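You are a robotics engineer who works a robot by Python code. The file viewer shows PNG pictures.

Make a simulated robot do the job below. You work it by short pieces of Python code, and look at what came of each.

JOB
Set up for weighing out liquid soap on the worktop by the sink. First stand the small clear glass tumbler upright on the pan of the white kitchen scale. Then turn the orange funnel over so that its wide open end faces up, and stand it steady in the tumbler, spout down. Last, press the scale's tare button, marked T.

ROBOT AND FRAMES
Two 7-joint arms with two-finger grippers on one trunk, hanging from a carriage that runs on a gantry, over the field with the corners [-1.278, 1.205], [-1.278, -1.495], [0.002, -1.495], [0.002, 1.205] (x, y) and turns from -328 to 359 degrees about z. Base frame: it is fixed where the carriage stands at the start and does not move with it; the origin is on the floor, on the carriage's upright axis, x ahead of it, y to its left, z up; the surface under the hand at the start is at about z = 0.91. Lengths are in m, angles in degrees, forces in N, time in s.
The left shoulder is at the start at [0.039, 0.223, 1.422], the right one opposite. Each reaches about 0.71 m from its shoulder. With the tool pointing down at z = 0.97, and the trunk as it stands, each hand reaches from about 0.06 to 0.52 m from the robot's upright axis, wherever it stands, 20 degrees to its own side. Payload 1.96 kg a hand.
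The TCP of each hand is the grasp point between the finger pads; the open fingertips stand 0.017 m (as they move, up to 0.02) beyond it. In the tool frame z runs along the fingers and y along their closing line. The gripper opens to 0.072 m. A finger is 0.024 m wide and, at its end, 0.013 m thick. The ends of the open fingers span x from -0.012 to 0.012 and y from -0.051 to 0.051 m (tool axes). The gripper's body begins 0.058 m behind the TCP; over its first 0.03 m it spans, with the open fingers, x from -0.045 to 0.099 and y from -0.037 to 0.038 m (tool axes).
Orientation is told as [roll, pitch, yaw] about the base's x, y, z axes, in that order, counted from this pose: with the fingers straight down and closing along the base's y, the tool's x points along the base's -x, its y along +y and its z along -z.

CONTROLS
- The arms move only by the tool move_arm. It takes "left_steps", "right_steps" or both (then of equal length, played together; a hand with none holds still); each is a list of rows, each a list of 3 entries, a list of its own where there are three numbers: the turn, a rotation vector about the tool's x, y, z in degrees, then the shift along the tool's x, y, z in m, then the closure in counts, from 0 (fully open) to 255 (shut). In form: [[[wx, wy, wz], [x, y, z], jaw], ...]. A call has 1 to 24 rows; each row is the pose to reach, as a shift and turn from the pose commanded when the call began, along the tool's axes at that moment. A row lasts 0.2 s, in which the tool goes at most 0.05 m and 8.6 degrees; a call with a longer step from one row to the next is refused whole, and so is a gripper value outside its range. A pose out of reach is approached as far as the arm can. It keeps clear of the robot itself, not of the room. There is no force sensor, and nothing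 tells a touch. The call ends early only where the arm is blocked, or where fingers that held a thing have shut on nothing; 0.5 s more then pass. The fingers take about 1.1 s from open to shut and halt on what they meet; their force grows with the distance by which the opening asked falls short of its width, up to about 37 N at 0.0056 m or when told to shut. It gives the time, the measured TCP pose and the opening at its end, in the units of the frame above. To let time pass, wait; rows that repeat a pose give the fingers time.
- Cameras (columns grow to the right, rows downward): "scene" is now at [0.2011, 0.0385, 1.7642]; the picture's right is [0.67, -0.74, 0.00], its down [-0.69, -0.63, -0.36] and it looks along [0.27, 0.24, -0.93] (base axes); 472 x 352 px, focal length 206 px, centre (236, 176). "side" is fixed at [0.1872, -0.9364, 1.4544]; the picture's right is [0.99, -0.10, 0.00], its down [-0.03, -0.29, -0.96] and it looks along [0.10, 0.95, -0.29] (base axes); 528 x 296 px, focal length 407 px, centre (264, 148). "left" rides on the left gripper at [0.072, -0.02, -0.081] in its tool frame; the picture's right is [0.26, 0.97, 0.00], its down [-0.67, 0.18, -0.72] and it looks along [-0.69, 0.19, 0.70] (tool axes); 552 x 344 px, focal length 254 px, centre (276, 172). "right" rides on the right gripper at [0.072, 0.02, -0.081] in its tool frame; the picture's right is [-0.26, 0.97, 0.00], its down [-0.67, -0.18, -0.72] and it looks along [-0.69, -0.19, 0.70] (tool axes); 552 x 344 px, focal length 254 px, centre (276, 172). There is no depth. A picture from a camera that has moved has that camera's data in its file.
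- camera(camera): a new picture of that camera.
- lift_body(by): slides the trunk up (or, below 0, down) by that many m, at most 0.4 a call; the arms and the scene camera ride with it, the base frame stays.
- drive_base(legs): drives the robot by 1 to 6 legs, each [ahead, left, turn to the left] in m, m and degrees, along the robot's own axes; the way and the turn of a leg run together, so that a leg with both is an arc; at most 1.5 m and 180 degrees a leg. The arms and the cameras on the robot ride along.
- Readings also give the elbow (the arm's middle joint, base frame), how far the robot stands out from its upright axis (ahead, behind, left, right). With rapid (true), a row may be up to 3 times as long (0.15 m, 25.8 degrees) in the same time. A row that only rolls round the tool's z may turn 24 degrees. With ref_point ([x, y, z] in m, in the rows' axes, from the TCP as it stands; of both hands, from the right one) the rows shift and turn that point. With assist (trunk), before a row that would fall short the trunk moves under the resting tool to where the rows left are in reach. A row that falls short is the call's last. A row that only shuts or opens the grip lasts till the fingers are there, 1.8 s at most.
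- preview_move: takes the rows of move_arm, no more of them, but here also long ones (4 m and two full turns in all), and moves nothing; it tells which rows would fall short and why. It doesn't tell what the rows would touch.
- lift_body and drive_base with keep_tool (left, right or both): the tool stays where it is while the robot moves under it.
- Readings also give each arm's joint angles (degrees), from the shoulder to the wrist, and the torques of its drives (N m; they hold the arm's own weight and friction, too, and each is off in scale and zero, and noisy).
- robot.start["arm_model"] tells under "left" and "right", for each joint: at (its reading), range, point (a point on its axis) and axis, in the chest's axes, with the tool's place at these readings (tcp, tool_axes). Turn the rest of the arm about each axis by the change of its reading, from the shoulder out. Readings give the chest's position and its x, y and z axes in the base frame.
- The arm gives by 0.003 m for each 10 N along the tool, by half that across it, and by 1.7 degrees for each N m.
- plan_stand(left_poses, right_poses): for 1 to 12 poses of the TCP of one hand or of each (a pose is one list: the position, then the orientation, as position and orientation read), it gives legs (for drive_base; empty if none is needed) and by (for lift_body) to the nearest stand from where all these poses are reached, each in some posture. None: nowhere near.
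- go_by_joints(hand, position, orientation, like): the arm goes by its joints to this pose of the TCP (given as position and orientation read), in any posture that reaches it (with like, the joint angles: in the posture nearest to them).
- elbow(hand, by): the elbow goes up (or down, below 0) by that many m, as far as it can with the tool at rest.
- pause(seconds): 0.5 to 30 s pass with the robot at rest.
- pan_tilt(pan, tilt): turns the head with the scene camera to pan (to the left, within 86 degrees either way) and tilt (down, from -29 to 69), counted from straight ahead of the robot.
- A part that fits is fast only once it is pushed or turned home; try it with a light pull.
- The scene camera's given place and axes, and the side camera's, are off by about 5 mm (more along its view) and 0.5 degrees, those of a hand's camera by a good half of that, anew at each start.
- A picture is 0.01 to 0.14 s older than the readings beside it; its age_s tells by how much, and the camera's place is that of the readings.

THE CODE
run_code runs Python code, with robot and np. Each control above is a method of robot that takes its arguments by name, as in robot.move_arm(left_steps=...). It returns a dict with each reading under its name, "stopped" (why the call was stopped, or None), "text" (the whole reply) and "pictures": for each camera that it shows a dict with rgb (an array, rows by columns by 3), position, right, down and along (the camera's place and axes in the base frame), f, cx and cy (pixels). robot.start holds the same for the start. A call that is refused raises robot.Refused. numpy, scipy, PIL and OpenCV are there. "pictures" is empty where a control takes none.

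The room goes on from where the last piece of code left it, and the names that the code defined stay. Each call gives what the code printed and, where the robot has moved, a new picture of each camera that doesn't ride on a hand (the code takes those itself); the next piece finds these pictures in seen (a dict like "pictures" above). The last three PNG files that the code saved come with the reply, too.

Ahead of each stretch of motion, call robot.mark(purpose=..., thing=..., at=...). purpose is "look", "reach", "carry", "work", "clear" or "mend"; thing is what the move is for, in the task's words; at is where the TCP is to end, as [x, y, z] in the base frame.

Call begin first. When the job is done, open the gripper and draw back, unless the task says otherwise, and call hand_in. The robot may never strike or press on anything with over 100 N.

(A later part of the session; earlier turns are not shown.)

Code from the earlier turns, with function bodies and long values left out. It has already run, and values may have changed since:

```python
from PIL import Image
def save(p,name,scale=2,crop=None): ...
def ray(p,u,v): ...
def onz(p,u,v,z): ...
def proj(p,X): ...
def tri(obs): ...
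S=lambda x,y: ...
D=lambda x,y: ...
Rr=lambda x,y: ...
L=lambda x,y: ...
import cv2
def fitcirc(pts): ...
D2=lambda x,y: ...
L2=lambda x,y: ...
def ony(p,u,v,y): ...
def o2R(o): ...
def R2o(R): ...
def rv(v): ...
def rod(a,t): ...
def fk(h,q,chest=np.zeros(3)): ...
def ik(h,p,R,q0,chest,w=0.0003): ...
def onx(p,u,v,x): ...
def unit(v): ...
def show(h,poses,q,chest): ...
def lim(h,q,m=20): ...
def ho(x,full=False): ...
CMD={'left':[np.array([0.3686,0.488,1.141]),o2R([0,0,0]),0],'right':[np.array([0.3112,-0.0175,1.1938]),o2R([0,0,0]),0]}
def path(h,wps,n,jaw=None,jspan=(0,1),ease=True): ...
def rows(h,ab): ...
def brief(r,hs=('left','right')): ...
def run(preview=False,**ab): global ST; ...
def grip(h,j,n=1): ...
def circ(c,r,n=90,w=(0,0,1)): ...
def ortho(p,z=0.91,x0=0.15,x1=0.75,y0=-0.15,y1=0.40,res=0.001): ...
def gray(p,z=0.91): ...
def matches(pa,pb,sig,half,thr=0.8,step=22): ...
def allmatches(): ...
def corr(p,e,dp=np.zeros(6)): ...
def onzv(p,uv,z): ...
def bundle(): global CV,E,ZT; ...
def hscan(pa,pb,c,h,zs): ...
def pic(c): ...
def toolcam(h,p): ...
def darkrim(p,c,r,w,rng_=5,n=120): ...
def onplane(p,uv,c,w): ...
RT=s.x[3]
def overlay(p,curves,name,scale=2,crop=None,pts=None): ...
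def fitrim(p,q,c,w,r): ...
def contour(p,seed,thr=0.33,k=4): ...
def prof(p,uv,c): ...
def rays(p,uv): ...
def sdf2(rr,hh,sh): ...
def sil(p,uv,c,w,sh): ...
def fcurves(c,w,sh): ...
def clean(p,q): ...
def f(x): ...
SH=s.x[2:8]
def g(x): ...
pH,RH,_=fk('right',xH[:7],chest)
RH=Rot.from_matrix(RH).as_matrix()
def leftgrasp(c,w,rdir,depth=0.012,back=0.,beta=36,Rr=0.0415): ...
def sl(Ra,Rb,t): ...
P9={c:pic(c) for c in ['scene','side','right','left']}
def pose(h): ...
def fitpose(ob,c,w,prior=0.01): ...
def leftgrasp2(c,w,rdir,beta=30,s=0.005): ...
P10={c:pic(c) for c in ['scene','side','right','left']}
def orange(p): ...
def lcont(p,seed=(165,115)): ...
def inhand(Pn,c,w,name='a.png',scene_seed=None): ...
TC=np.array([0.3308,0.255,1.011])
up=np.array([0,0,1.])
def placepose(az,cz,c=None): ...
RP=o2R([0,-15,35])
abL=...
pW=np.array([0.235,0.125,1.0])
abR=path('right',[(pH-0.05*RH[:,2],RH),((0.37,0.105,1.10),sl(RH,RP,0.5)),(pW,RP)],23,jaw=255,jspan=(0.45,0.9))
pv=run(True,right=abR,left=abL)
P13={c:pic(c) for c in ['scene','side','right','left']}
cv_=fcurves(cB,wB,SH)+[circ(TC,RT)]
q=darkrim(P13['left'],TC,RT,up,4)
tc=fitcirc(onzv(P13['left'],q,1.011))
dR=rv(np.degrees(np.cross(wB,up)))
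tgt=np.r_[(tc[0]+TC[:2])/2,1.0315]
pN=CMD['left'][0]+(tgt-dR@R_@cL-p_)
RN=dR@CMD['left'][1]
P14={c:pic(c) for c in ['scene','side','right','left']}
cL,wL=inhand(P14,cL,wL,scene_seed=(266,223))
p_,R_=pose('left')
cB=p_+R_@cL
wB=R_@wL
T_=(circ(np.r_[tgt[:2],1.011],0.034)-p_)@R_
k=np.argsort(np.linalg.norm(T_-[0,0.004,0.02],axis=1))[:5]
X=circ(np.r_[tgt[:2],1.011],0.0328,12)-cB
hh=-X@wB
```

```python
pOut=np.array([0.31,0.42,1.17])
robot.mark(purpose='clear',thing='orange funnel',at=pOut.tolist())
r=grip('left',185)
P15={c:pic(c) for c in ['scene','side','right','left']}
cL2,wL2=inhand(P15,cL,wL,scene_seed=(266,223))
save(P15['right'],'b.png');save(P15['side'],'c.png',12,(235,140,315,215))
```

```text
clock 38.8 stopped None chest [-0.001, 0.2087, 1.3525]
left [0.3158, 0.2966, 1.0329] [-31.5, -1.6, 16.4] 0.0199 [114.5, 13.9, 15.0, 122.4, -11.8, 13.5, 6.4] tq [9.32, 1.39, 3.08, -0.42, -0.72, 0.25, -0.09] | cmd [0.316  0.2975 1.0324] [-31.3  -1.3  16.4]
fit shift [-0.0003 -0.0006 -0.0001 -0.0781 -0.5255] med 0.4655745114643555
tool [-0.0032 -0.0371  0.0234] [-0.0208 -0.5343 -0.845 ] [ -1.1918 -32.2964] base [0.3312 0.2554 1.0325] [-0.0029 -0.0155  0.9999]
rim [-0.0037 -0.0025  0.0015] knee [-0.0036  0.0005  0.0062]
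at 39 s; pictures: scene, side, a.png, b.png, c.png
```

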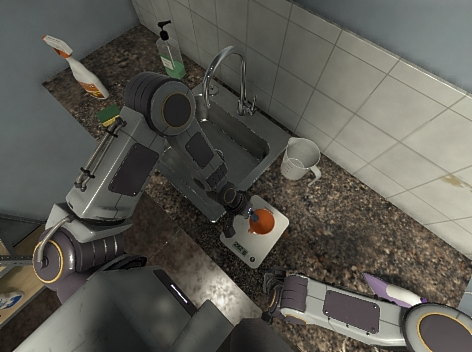

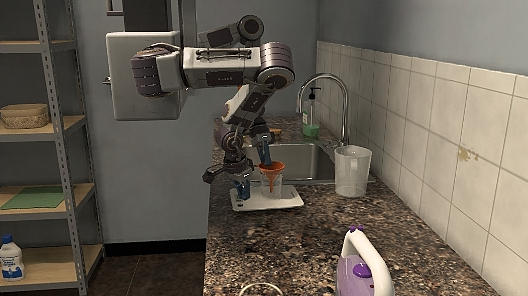

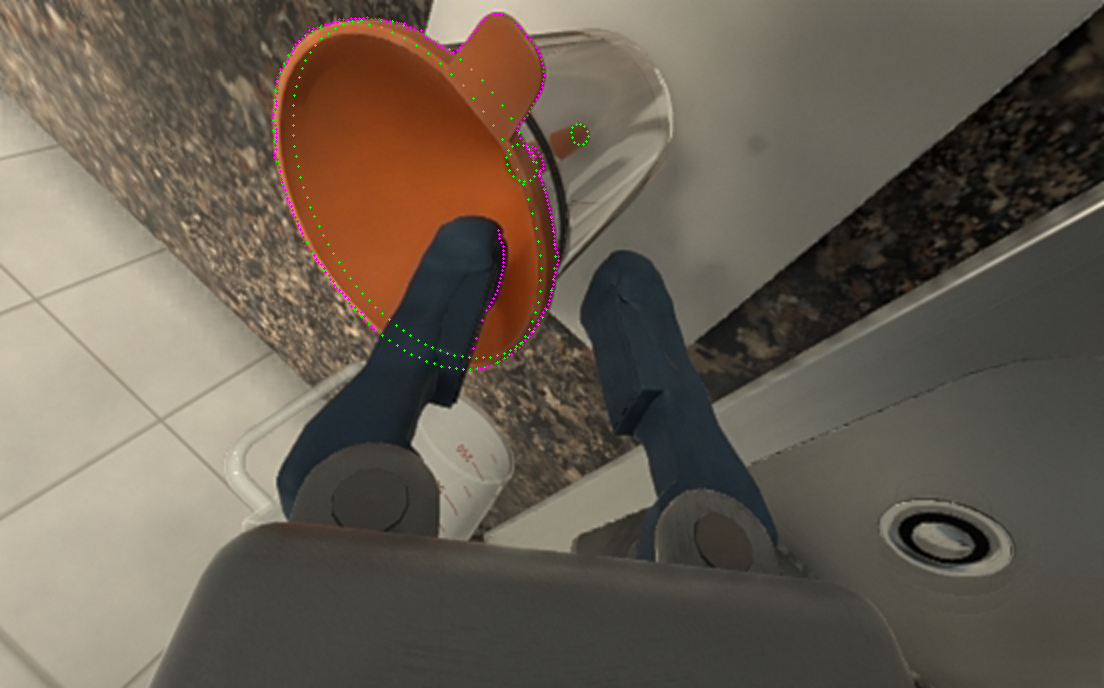

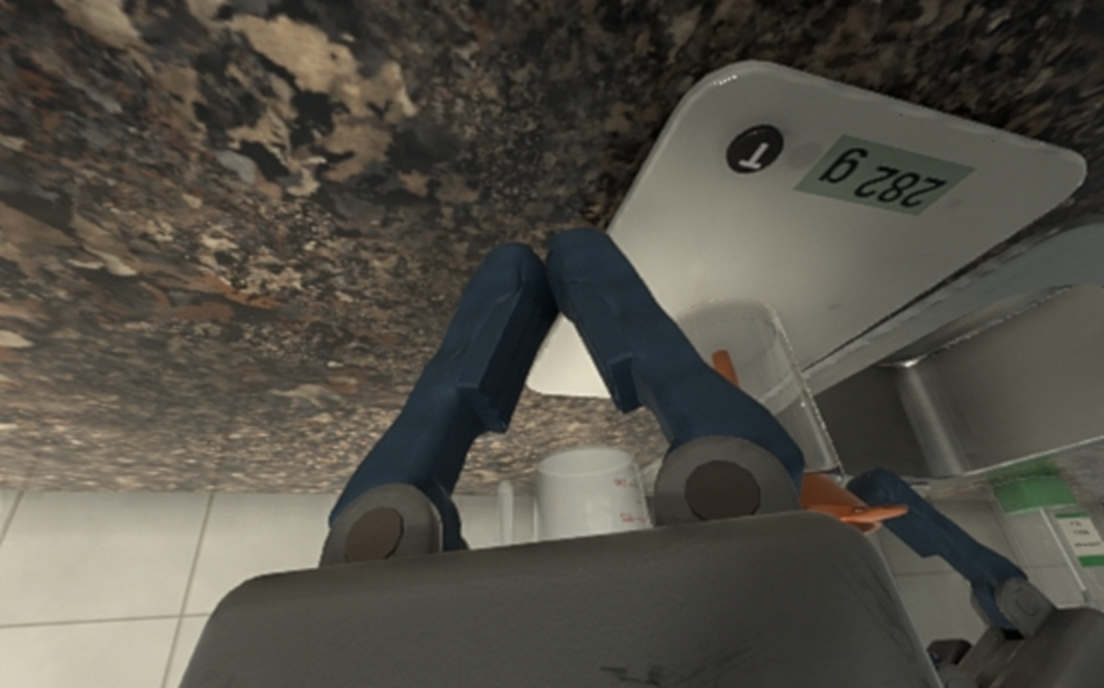

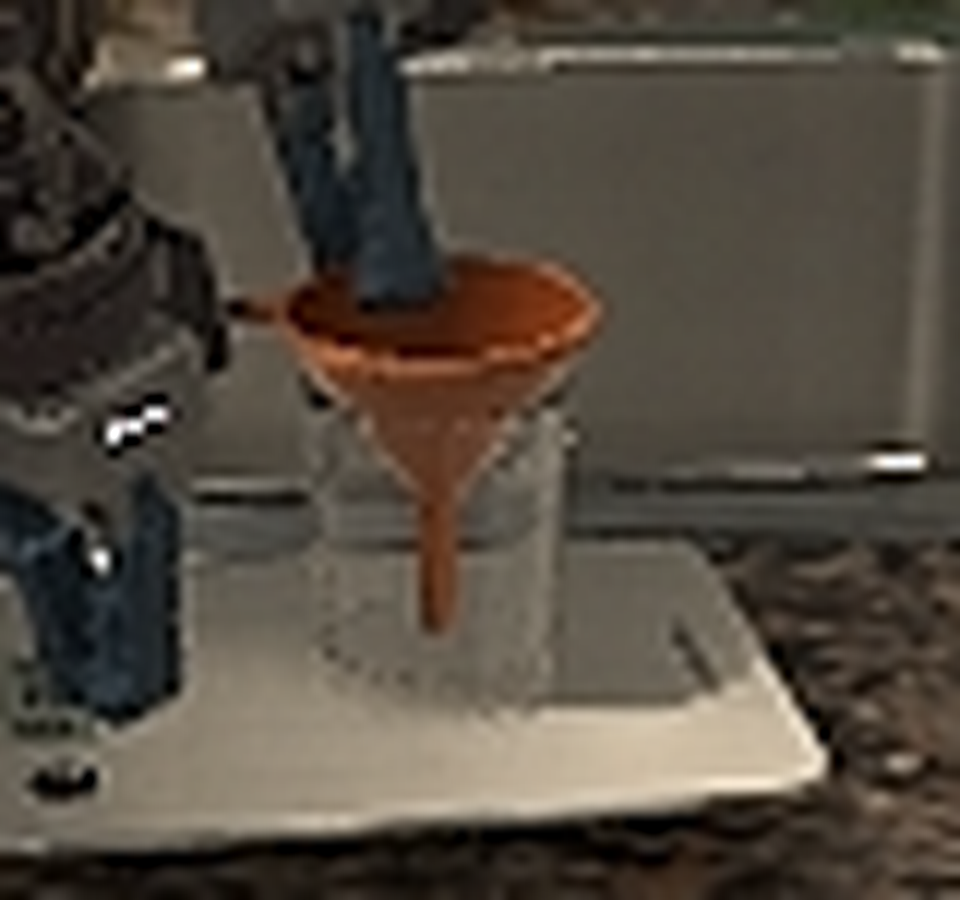

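```python
TB=tri([(P9['left'],920/2,538/2),(P10['left'],952/2,601/2),(CV[7],210+297/7,130+906/7),(P15['right'],755/2,150/2)]);print(TB)
print(fitcirc([onz(P15['right'],x/2,y/2,0.9275) for x,y in [(726,157),(742,131),(765,124),(784,141),(770,166),(745,174)]]))
TBp=TB[0]
pl,Rl,_=CMD['left']
abL=path('left',[(pl-0.05*Rl[:,2],Rl),(pOut,sl(Rl,o2R([0,0,0]),0.5))],11,jaw=0,jspan=(0.45,1))
RP=o2R([0,-10,35]);ct_=np.array([0.003,0,0.02])
pT=TBp-RP@ct_
abR=[(CMD['right'][0],CMD['right'][1],255)]*3+path('right',[(pT+[0.001,-0.012,0.034],RP),(pT+[0,0,0.012],RP)],8)
pv=run(True,right=abR,left=abL);assert 'every row' in pv['text']
robot.mark(purpose='reach',thing='tare button',at=pT.tolist())
r=run(right=abR,left=abL)
P16={c:pic(c) for c in ['scene','side','right','left']}
p_,R_=pose('right')
overlay(P16['right'],[circ(TBp,0.009,24),p_+R_@ct_-np.outer(np.arange(0,0.0121,0.002),up)],'b.png');save(P16['side'],'c.png',12,(215,145,305,220))
```

```text
(array([0.2291, 0.1987, 0.9284]), [array([-0.4,  0.4]), array([ 1.2, -0.3]), array([-0. , -0.3]), array([-0.5, -0.6])])
(array([0.23, 0.2 ]), np.float64(0.009737872536672914), np.float64(0.0007266725641572862))
every row is in reach
clock 41.5 stopped None chest [-0.001, 0.2086, 1.3525]
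right [0.228, 0.1976, 0.9594] [0.0, -10.1, 34.9] 0.0 [89.2, -9.1, 48.0, 111.0, 48.5, 24.5, -10.4] tq [9.22, 0.29, 4.16, 1.19, -0.03, 0.2, 0.04] | cmd [0.2287 0.1984 0.9606] [  0. -10.  35.]
left [0.3105, 0.4196, 1.1694] [-15.6, -1.9, 8.4] 0.0719 [157.2, 17.1, -1.9, 133.7, -0.7, -20.2, -0.5] tq [7.47, -0.93, 1.54, -2.15, -0.27, 0.18, -0.04] | cmd [0.31 0.42 1.17] [-15.6  -1.8   8.1]
at 41 s; pictures: scene, side, b.png, c.png
```

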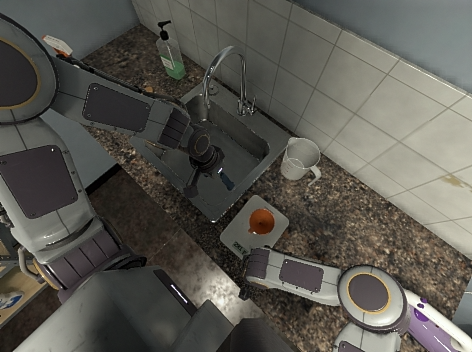

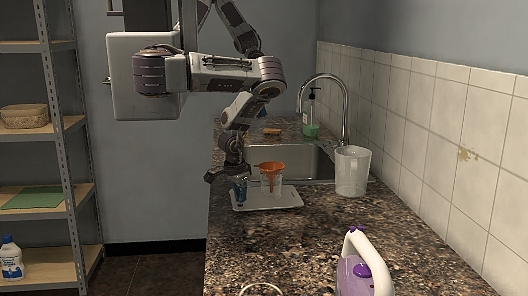

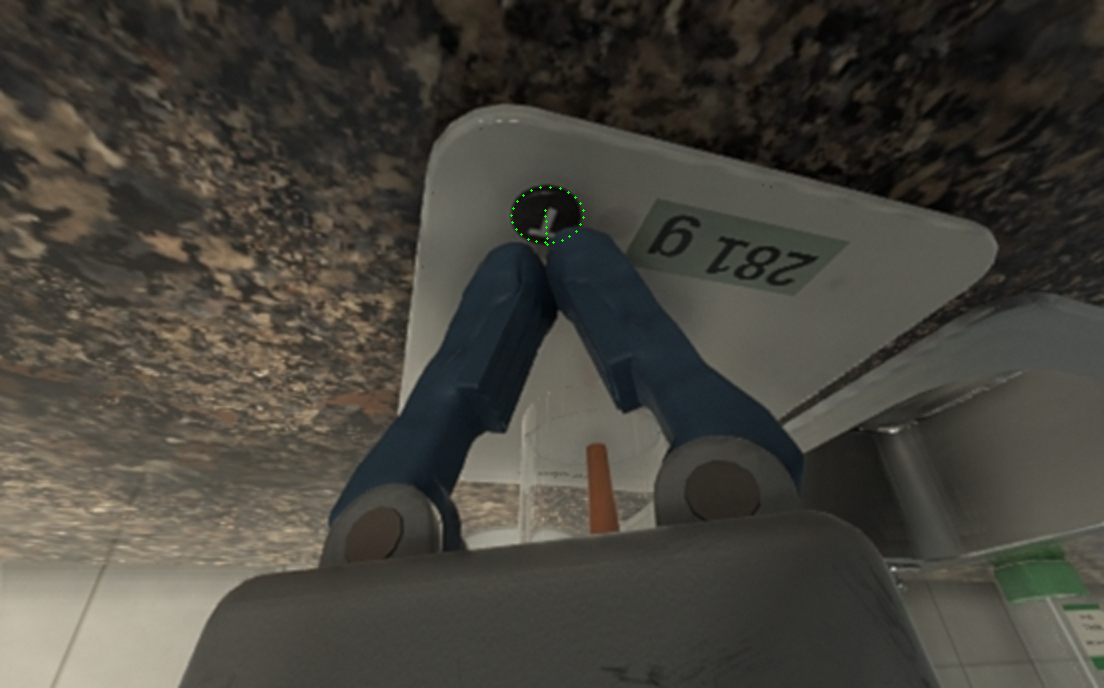

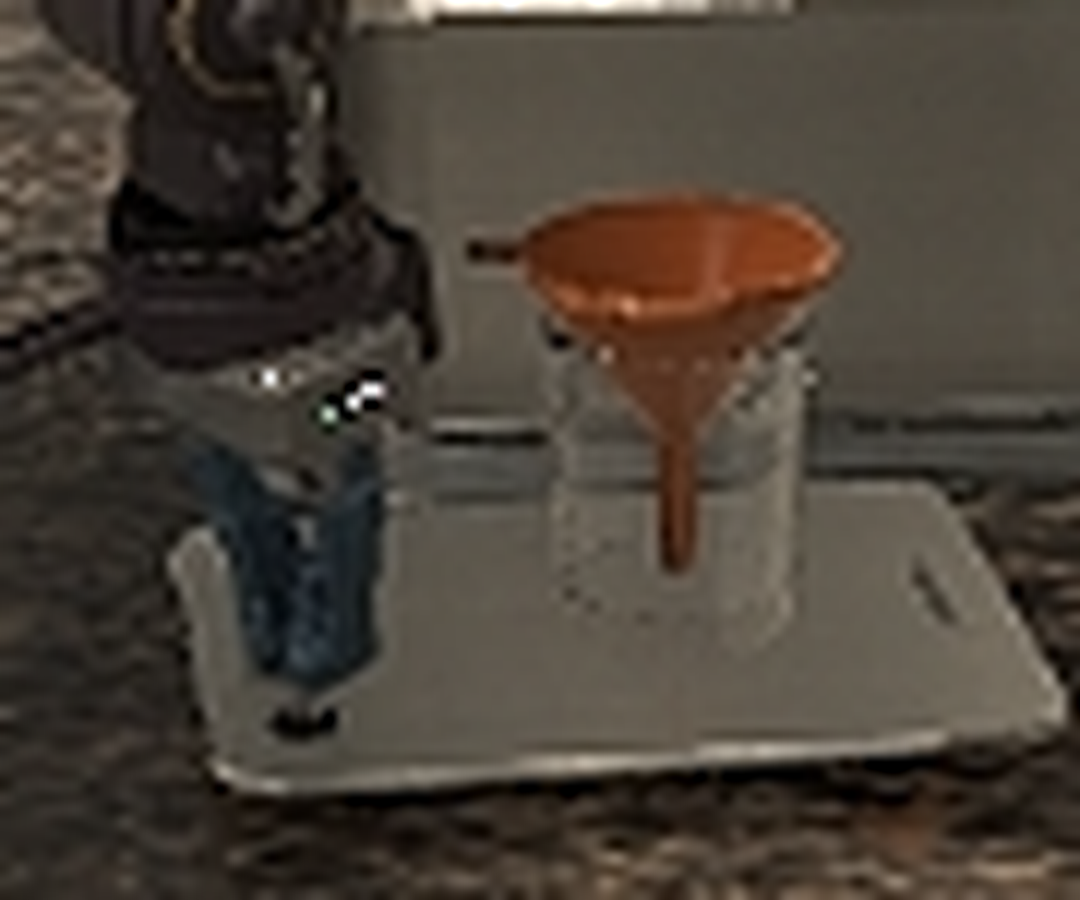

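```python
RP2=o2R([7,-10,35]);ct_=np.array([0.003,-0.0062,0.02])
pT=TBp-RP2@ct_+[0.0003,0.0003,-0.0025];print(pT)
robot.mark(purpose='work',thing='tare button',at=pT.tolist())
r=run(right=path('right',[(pT+[0,0,0.007],RP2),(pT,RP2)],6))
P17={c:pic(c) for c in ['scene','side','right']}
save(P17['right'],'b.png');save(P17['side'],'c.png',12,(215,145,305,220))
```

```text
[0.2267 0.2016 0.9467]
clock 43.0 stopped None chest [-0.0013, 0.2077, 1.3536]
right [0.2265, 0.2014, 0.9475] [6.9, -10.1, 35.0] 0.0 [86.4, -3.1, 46.1, 109.8, 38.4, 24.3, -21.3] tq [8.81, 0.76, 3.95, 1.47, -0.23, -0.07, 0.05] | cmd [0.2267 0.2016 0.9467] [  7. -10.  35.]
at 43 s; pictures: scene, side, b.png, c.png
```

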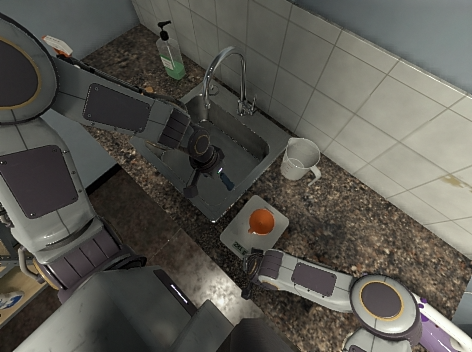

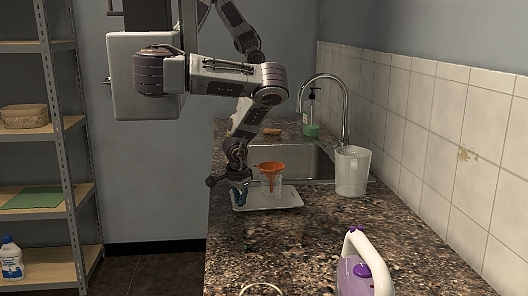

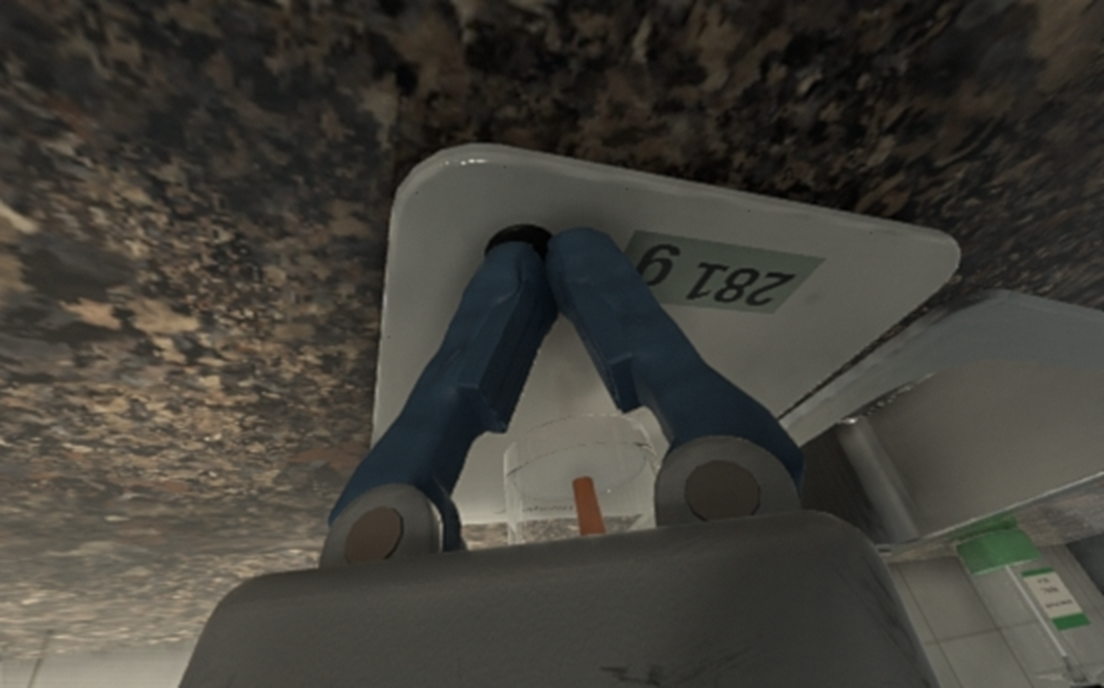

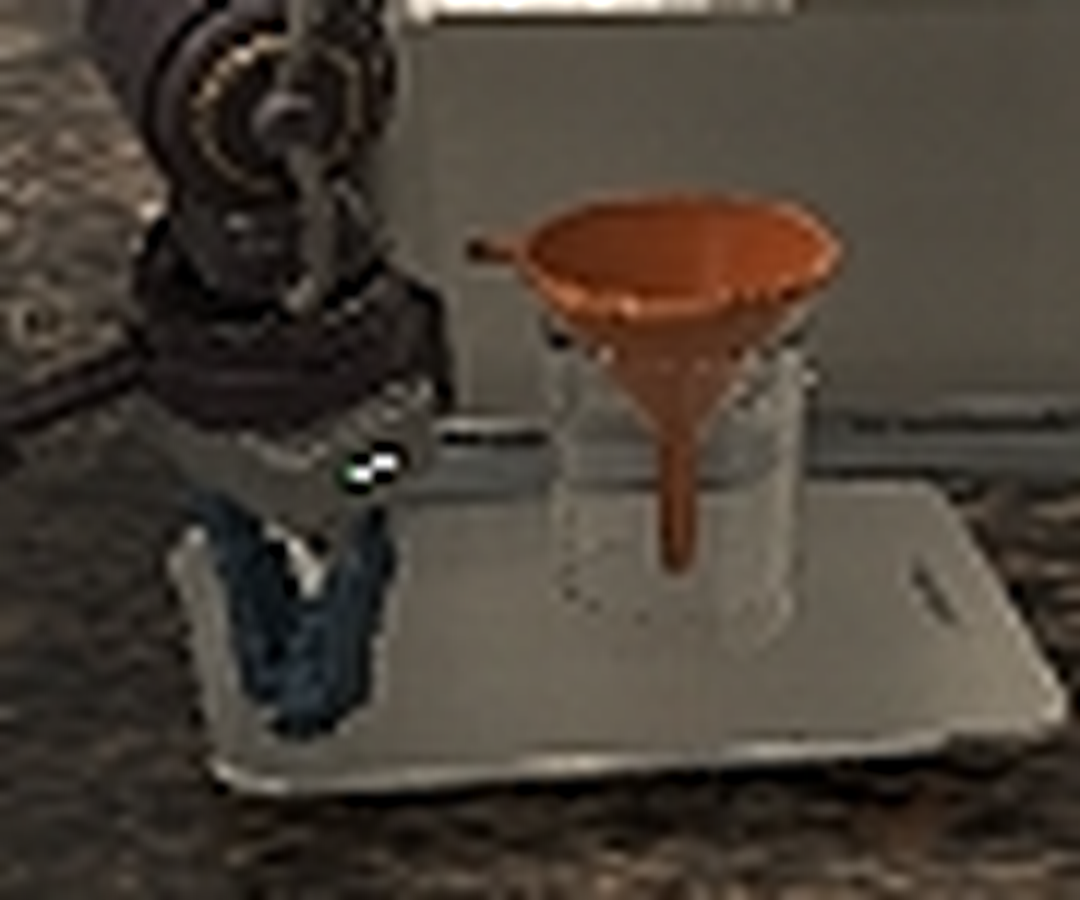

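```python
pT2=pT+[0,0,-0.0025]
robot.mark(purpose='work',thing='tare button',at=pT2.tolist())
r=run(right=path('right',[(pT2,RP2)],2))
P18={c:pic(c) for c in ['scene','side','right']}
save(P18['right'],'b.png')
Image.fromarray(np.hstack([cv2.resize(p['right']['rgb'][85:140,235:305],None,fx=8,fy=8,interpolation=cv2.INTER_CUBIC) for p in (P16,P17,P18)])).save('c.png')
```

```text
clock 43.5 stopped None chest [-0.0013, 0.2077, 1.3537]
right [0.2274, 0.2014, 0.9469] [6.9, -10.1, 35.0] 0.0 [86.3, -3.1, 46.0, 109.7, 38.2, 24.2, -21.5] tq [8.18, 0.14, 2.65, 0.62, 0.09, 0.01, 0.11] | cmd [0.2267 0.2016 0.9442] [  7. -10.  35.]
at 44 s; pictures: scene, side, b.png, c.png
```

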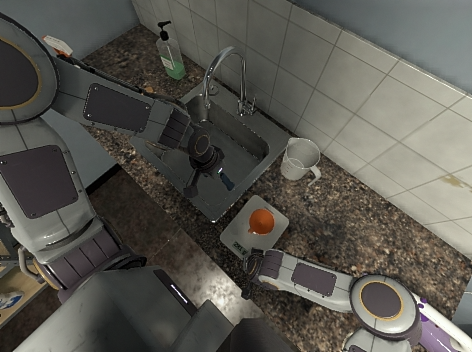

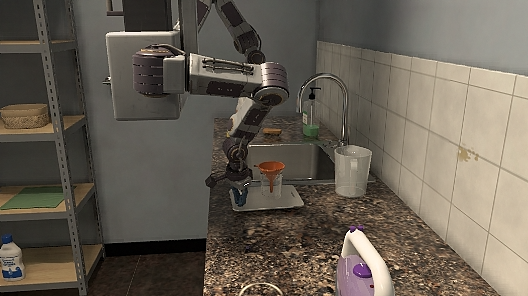

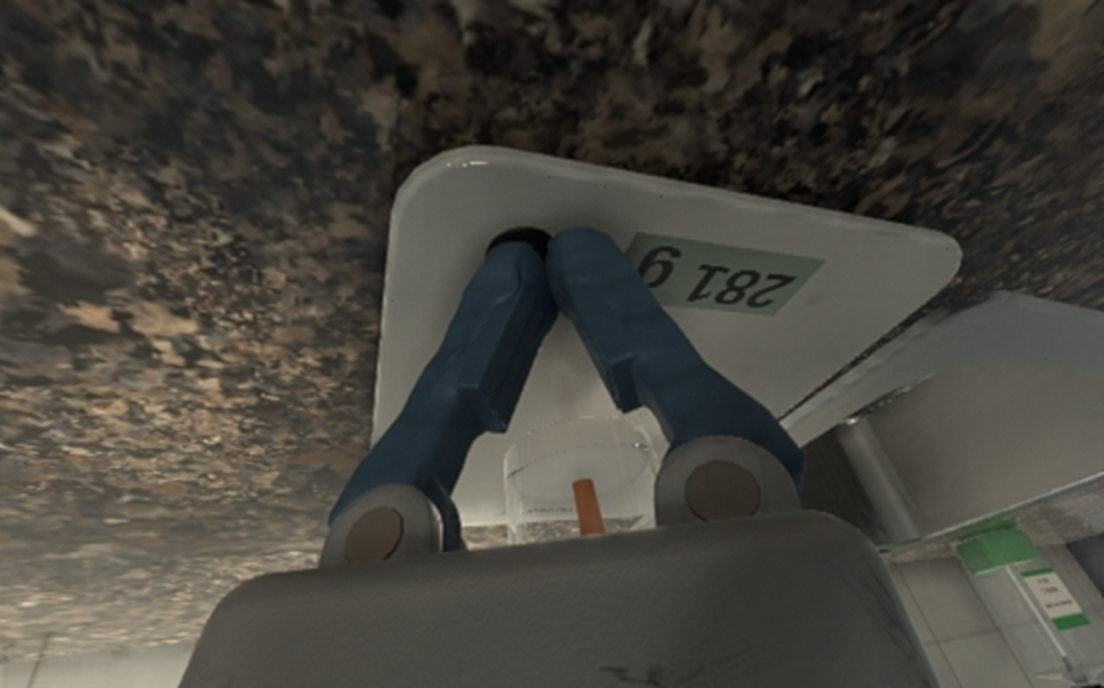

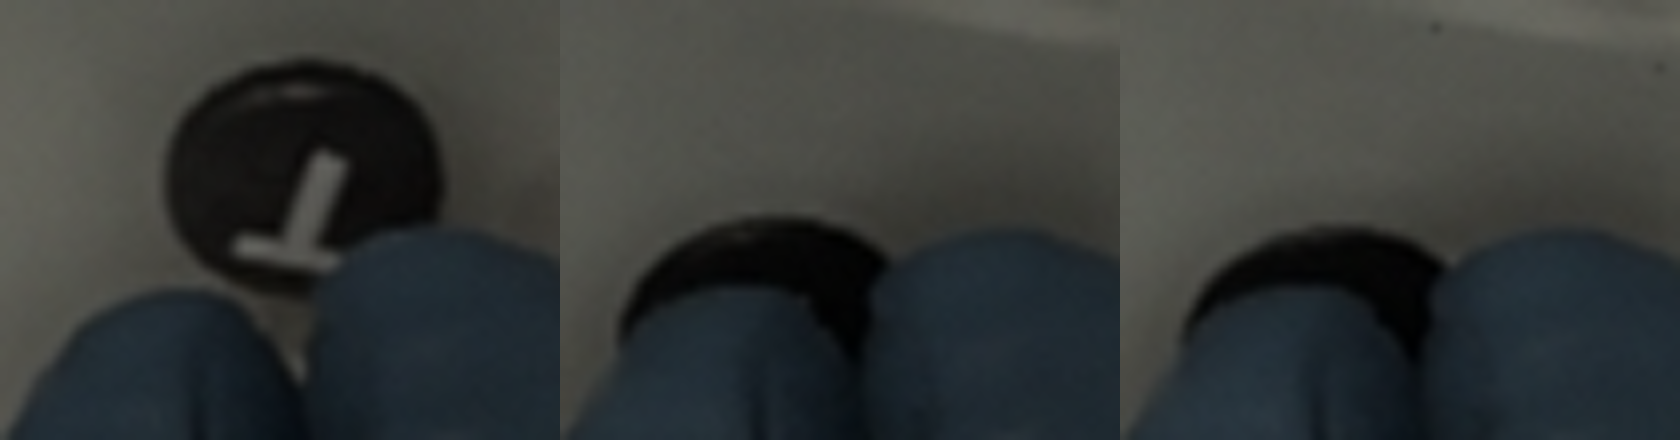

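```python
pEnd=np.array([0.28,0.04,1.13])
robot.mark(purpose='clear',thing='tare button',at=pEnd.tolist())
r=run(right=path('right',[(pT+[0,0,0.015],RP2),(pT+[0,-0.015,0.055],RP2)],5))
P19={c:pic(c) for c in ['scene','side','right']}
save(P19['right'],'b.png');save(P19['scene'],'c.png',12,(215,190,295,270))
```

```text
clock 45.0 stopped None chest [-0.0002, 0.2085, 1.3521]
right [0.2263, 0.1876, 1.0007] [6.9, -10.1, 35.0] 0.0 [95.6, 1.8, 51.4, 121.7, 43.9, 22.2, -15.3] tq [10.62, 1.18, 4.63, 1.61, -0.13, 0.07, 0.13] | cmd [0.2267 0.1866 1.0017] [  7. -10.  35.]
at 45 s; pictures: scene, side, b.png, c.png
```

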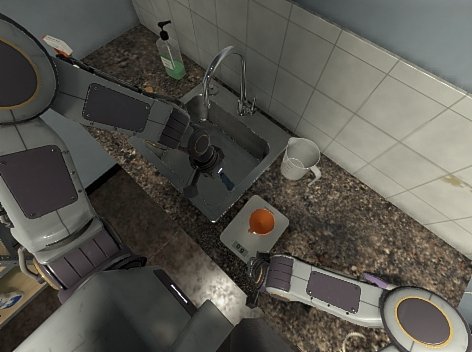

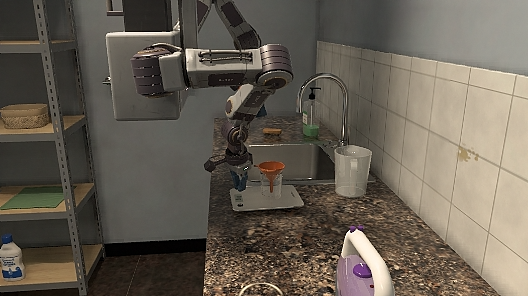

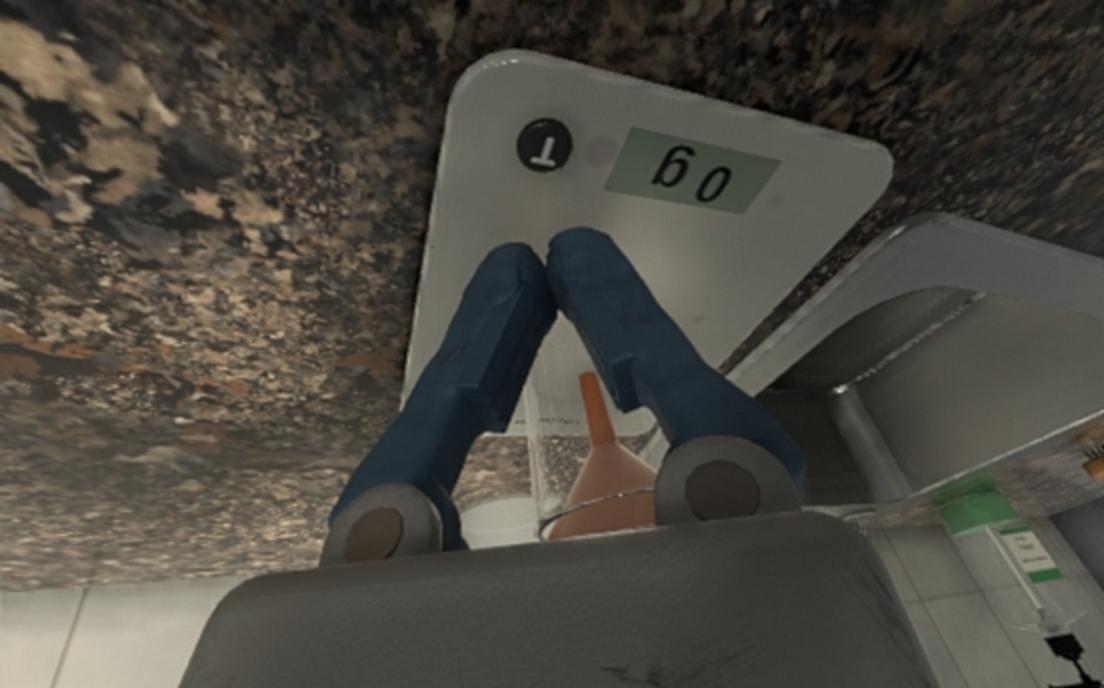

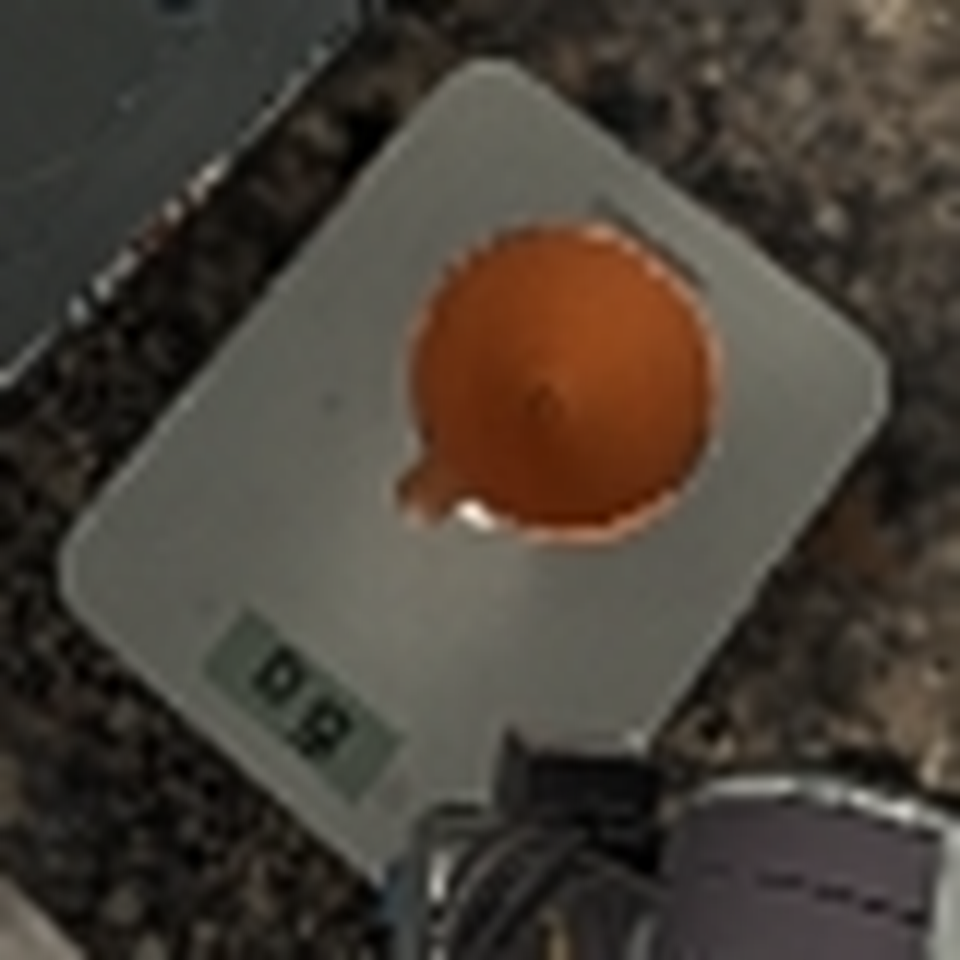

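```python
pEnd=np.array([0.29,0.04,1.12])
ab=path('right',[((0.245,0.115,1.06),o2R([3,-5,28])),(pEnd,o2R([0,0,20]))],8,jaw=0,jspan=(0.25,1))
pv=run(True,right=ab);assert 'every row' in pv['text']
robot.mark(purpose='clear',thing='tare button',at=pEnd.tolist())
r=run(right=ab)
P20={c:pic(c) for c in ['scene','side']}
save(P20['scene'],'b.png',7,(210,130,360,280));save(P20['side'],'c.png',6,(210,120,410,296))
```

```text
every row is in reach
clock 47.0 stopped None chest [-0.0002, 0.2085, 1.3523]
right [0.2898, 0.0405, 1.12] [-0.1, -0.1, 20.0] 0.0714 [124.6, 31.1, 49.4, 131.7, 55.6, -8.8, -17.3] tq [10.99, -0.29, 4.54, -1.13, 0.17, -0.11, 0.13] | cmd [0.29 0.04 1.12] [ 0.  0. 20.]
at 47 s; pictures: scene, side, b.png, c.png
```

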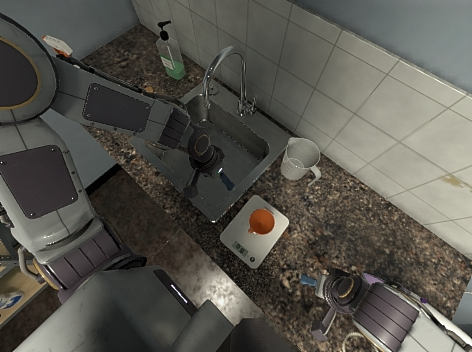

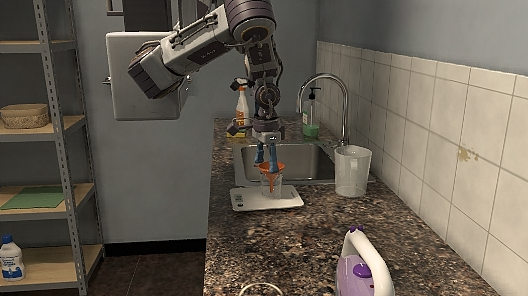

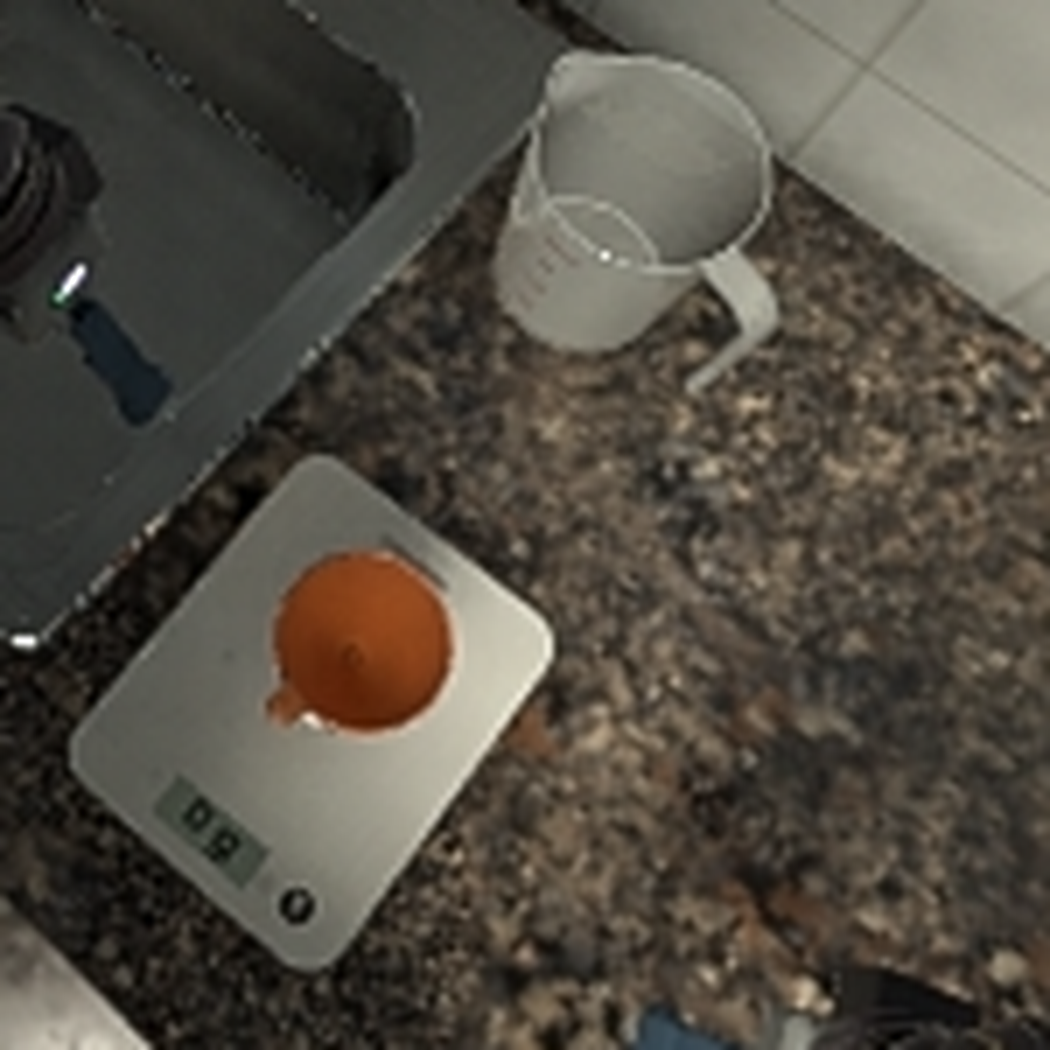

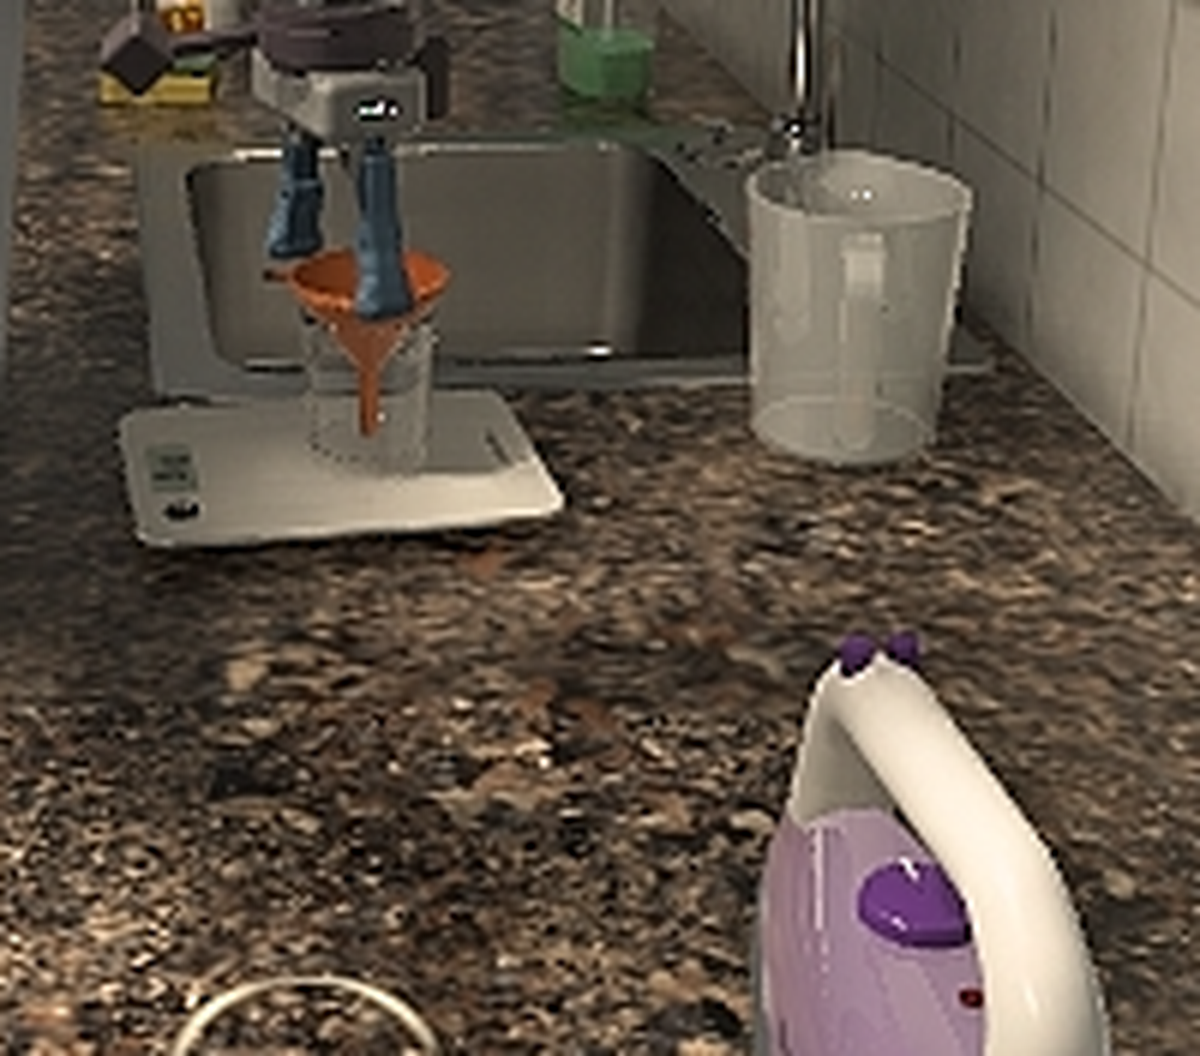

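Request:
hand_in()

```text
Handed in.
```

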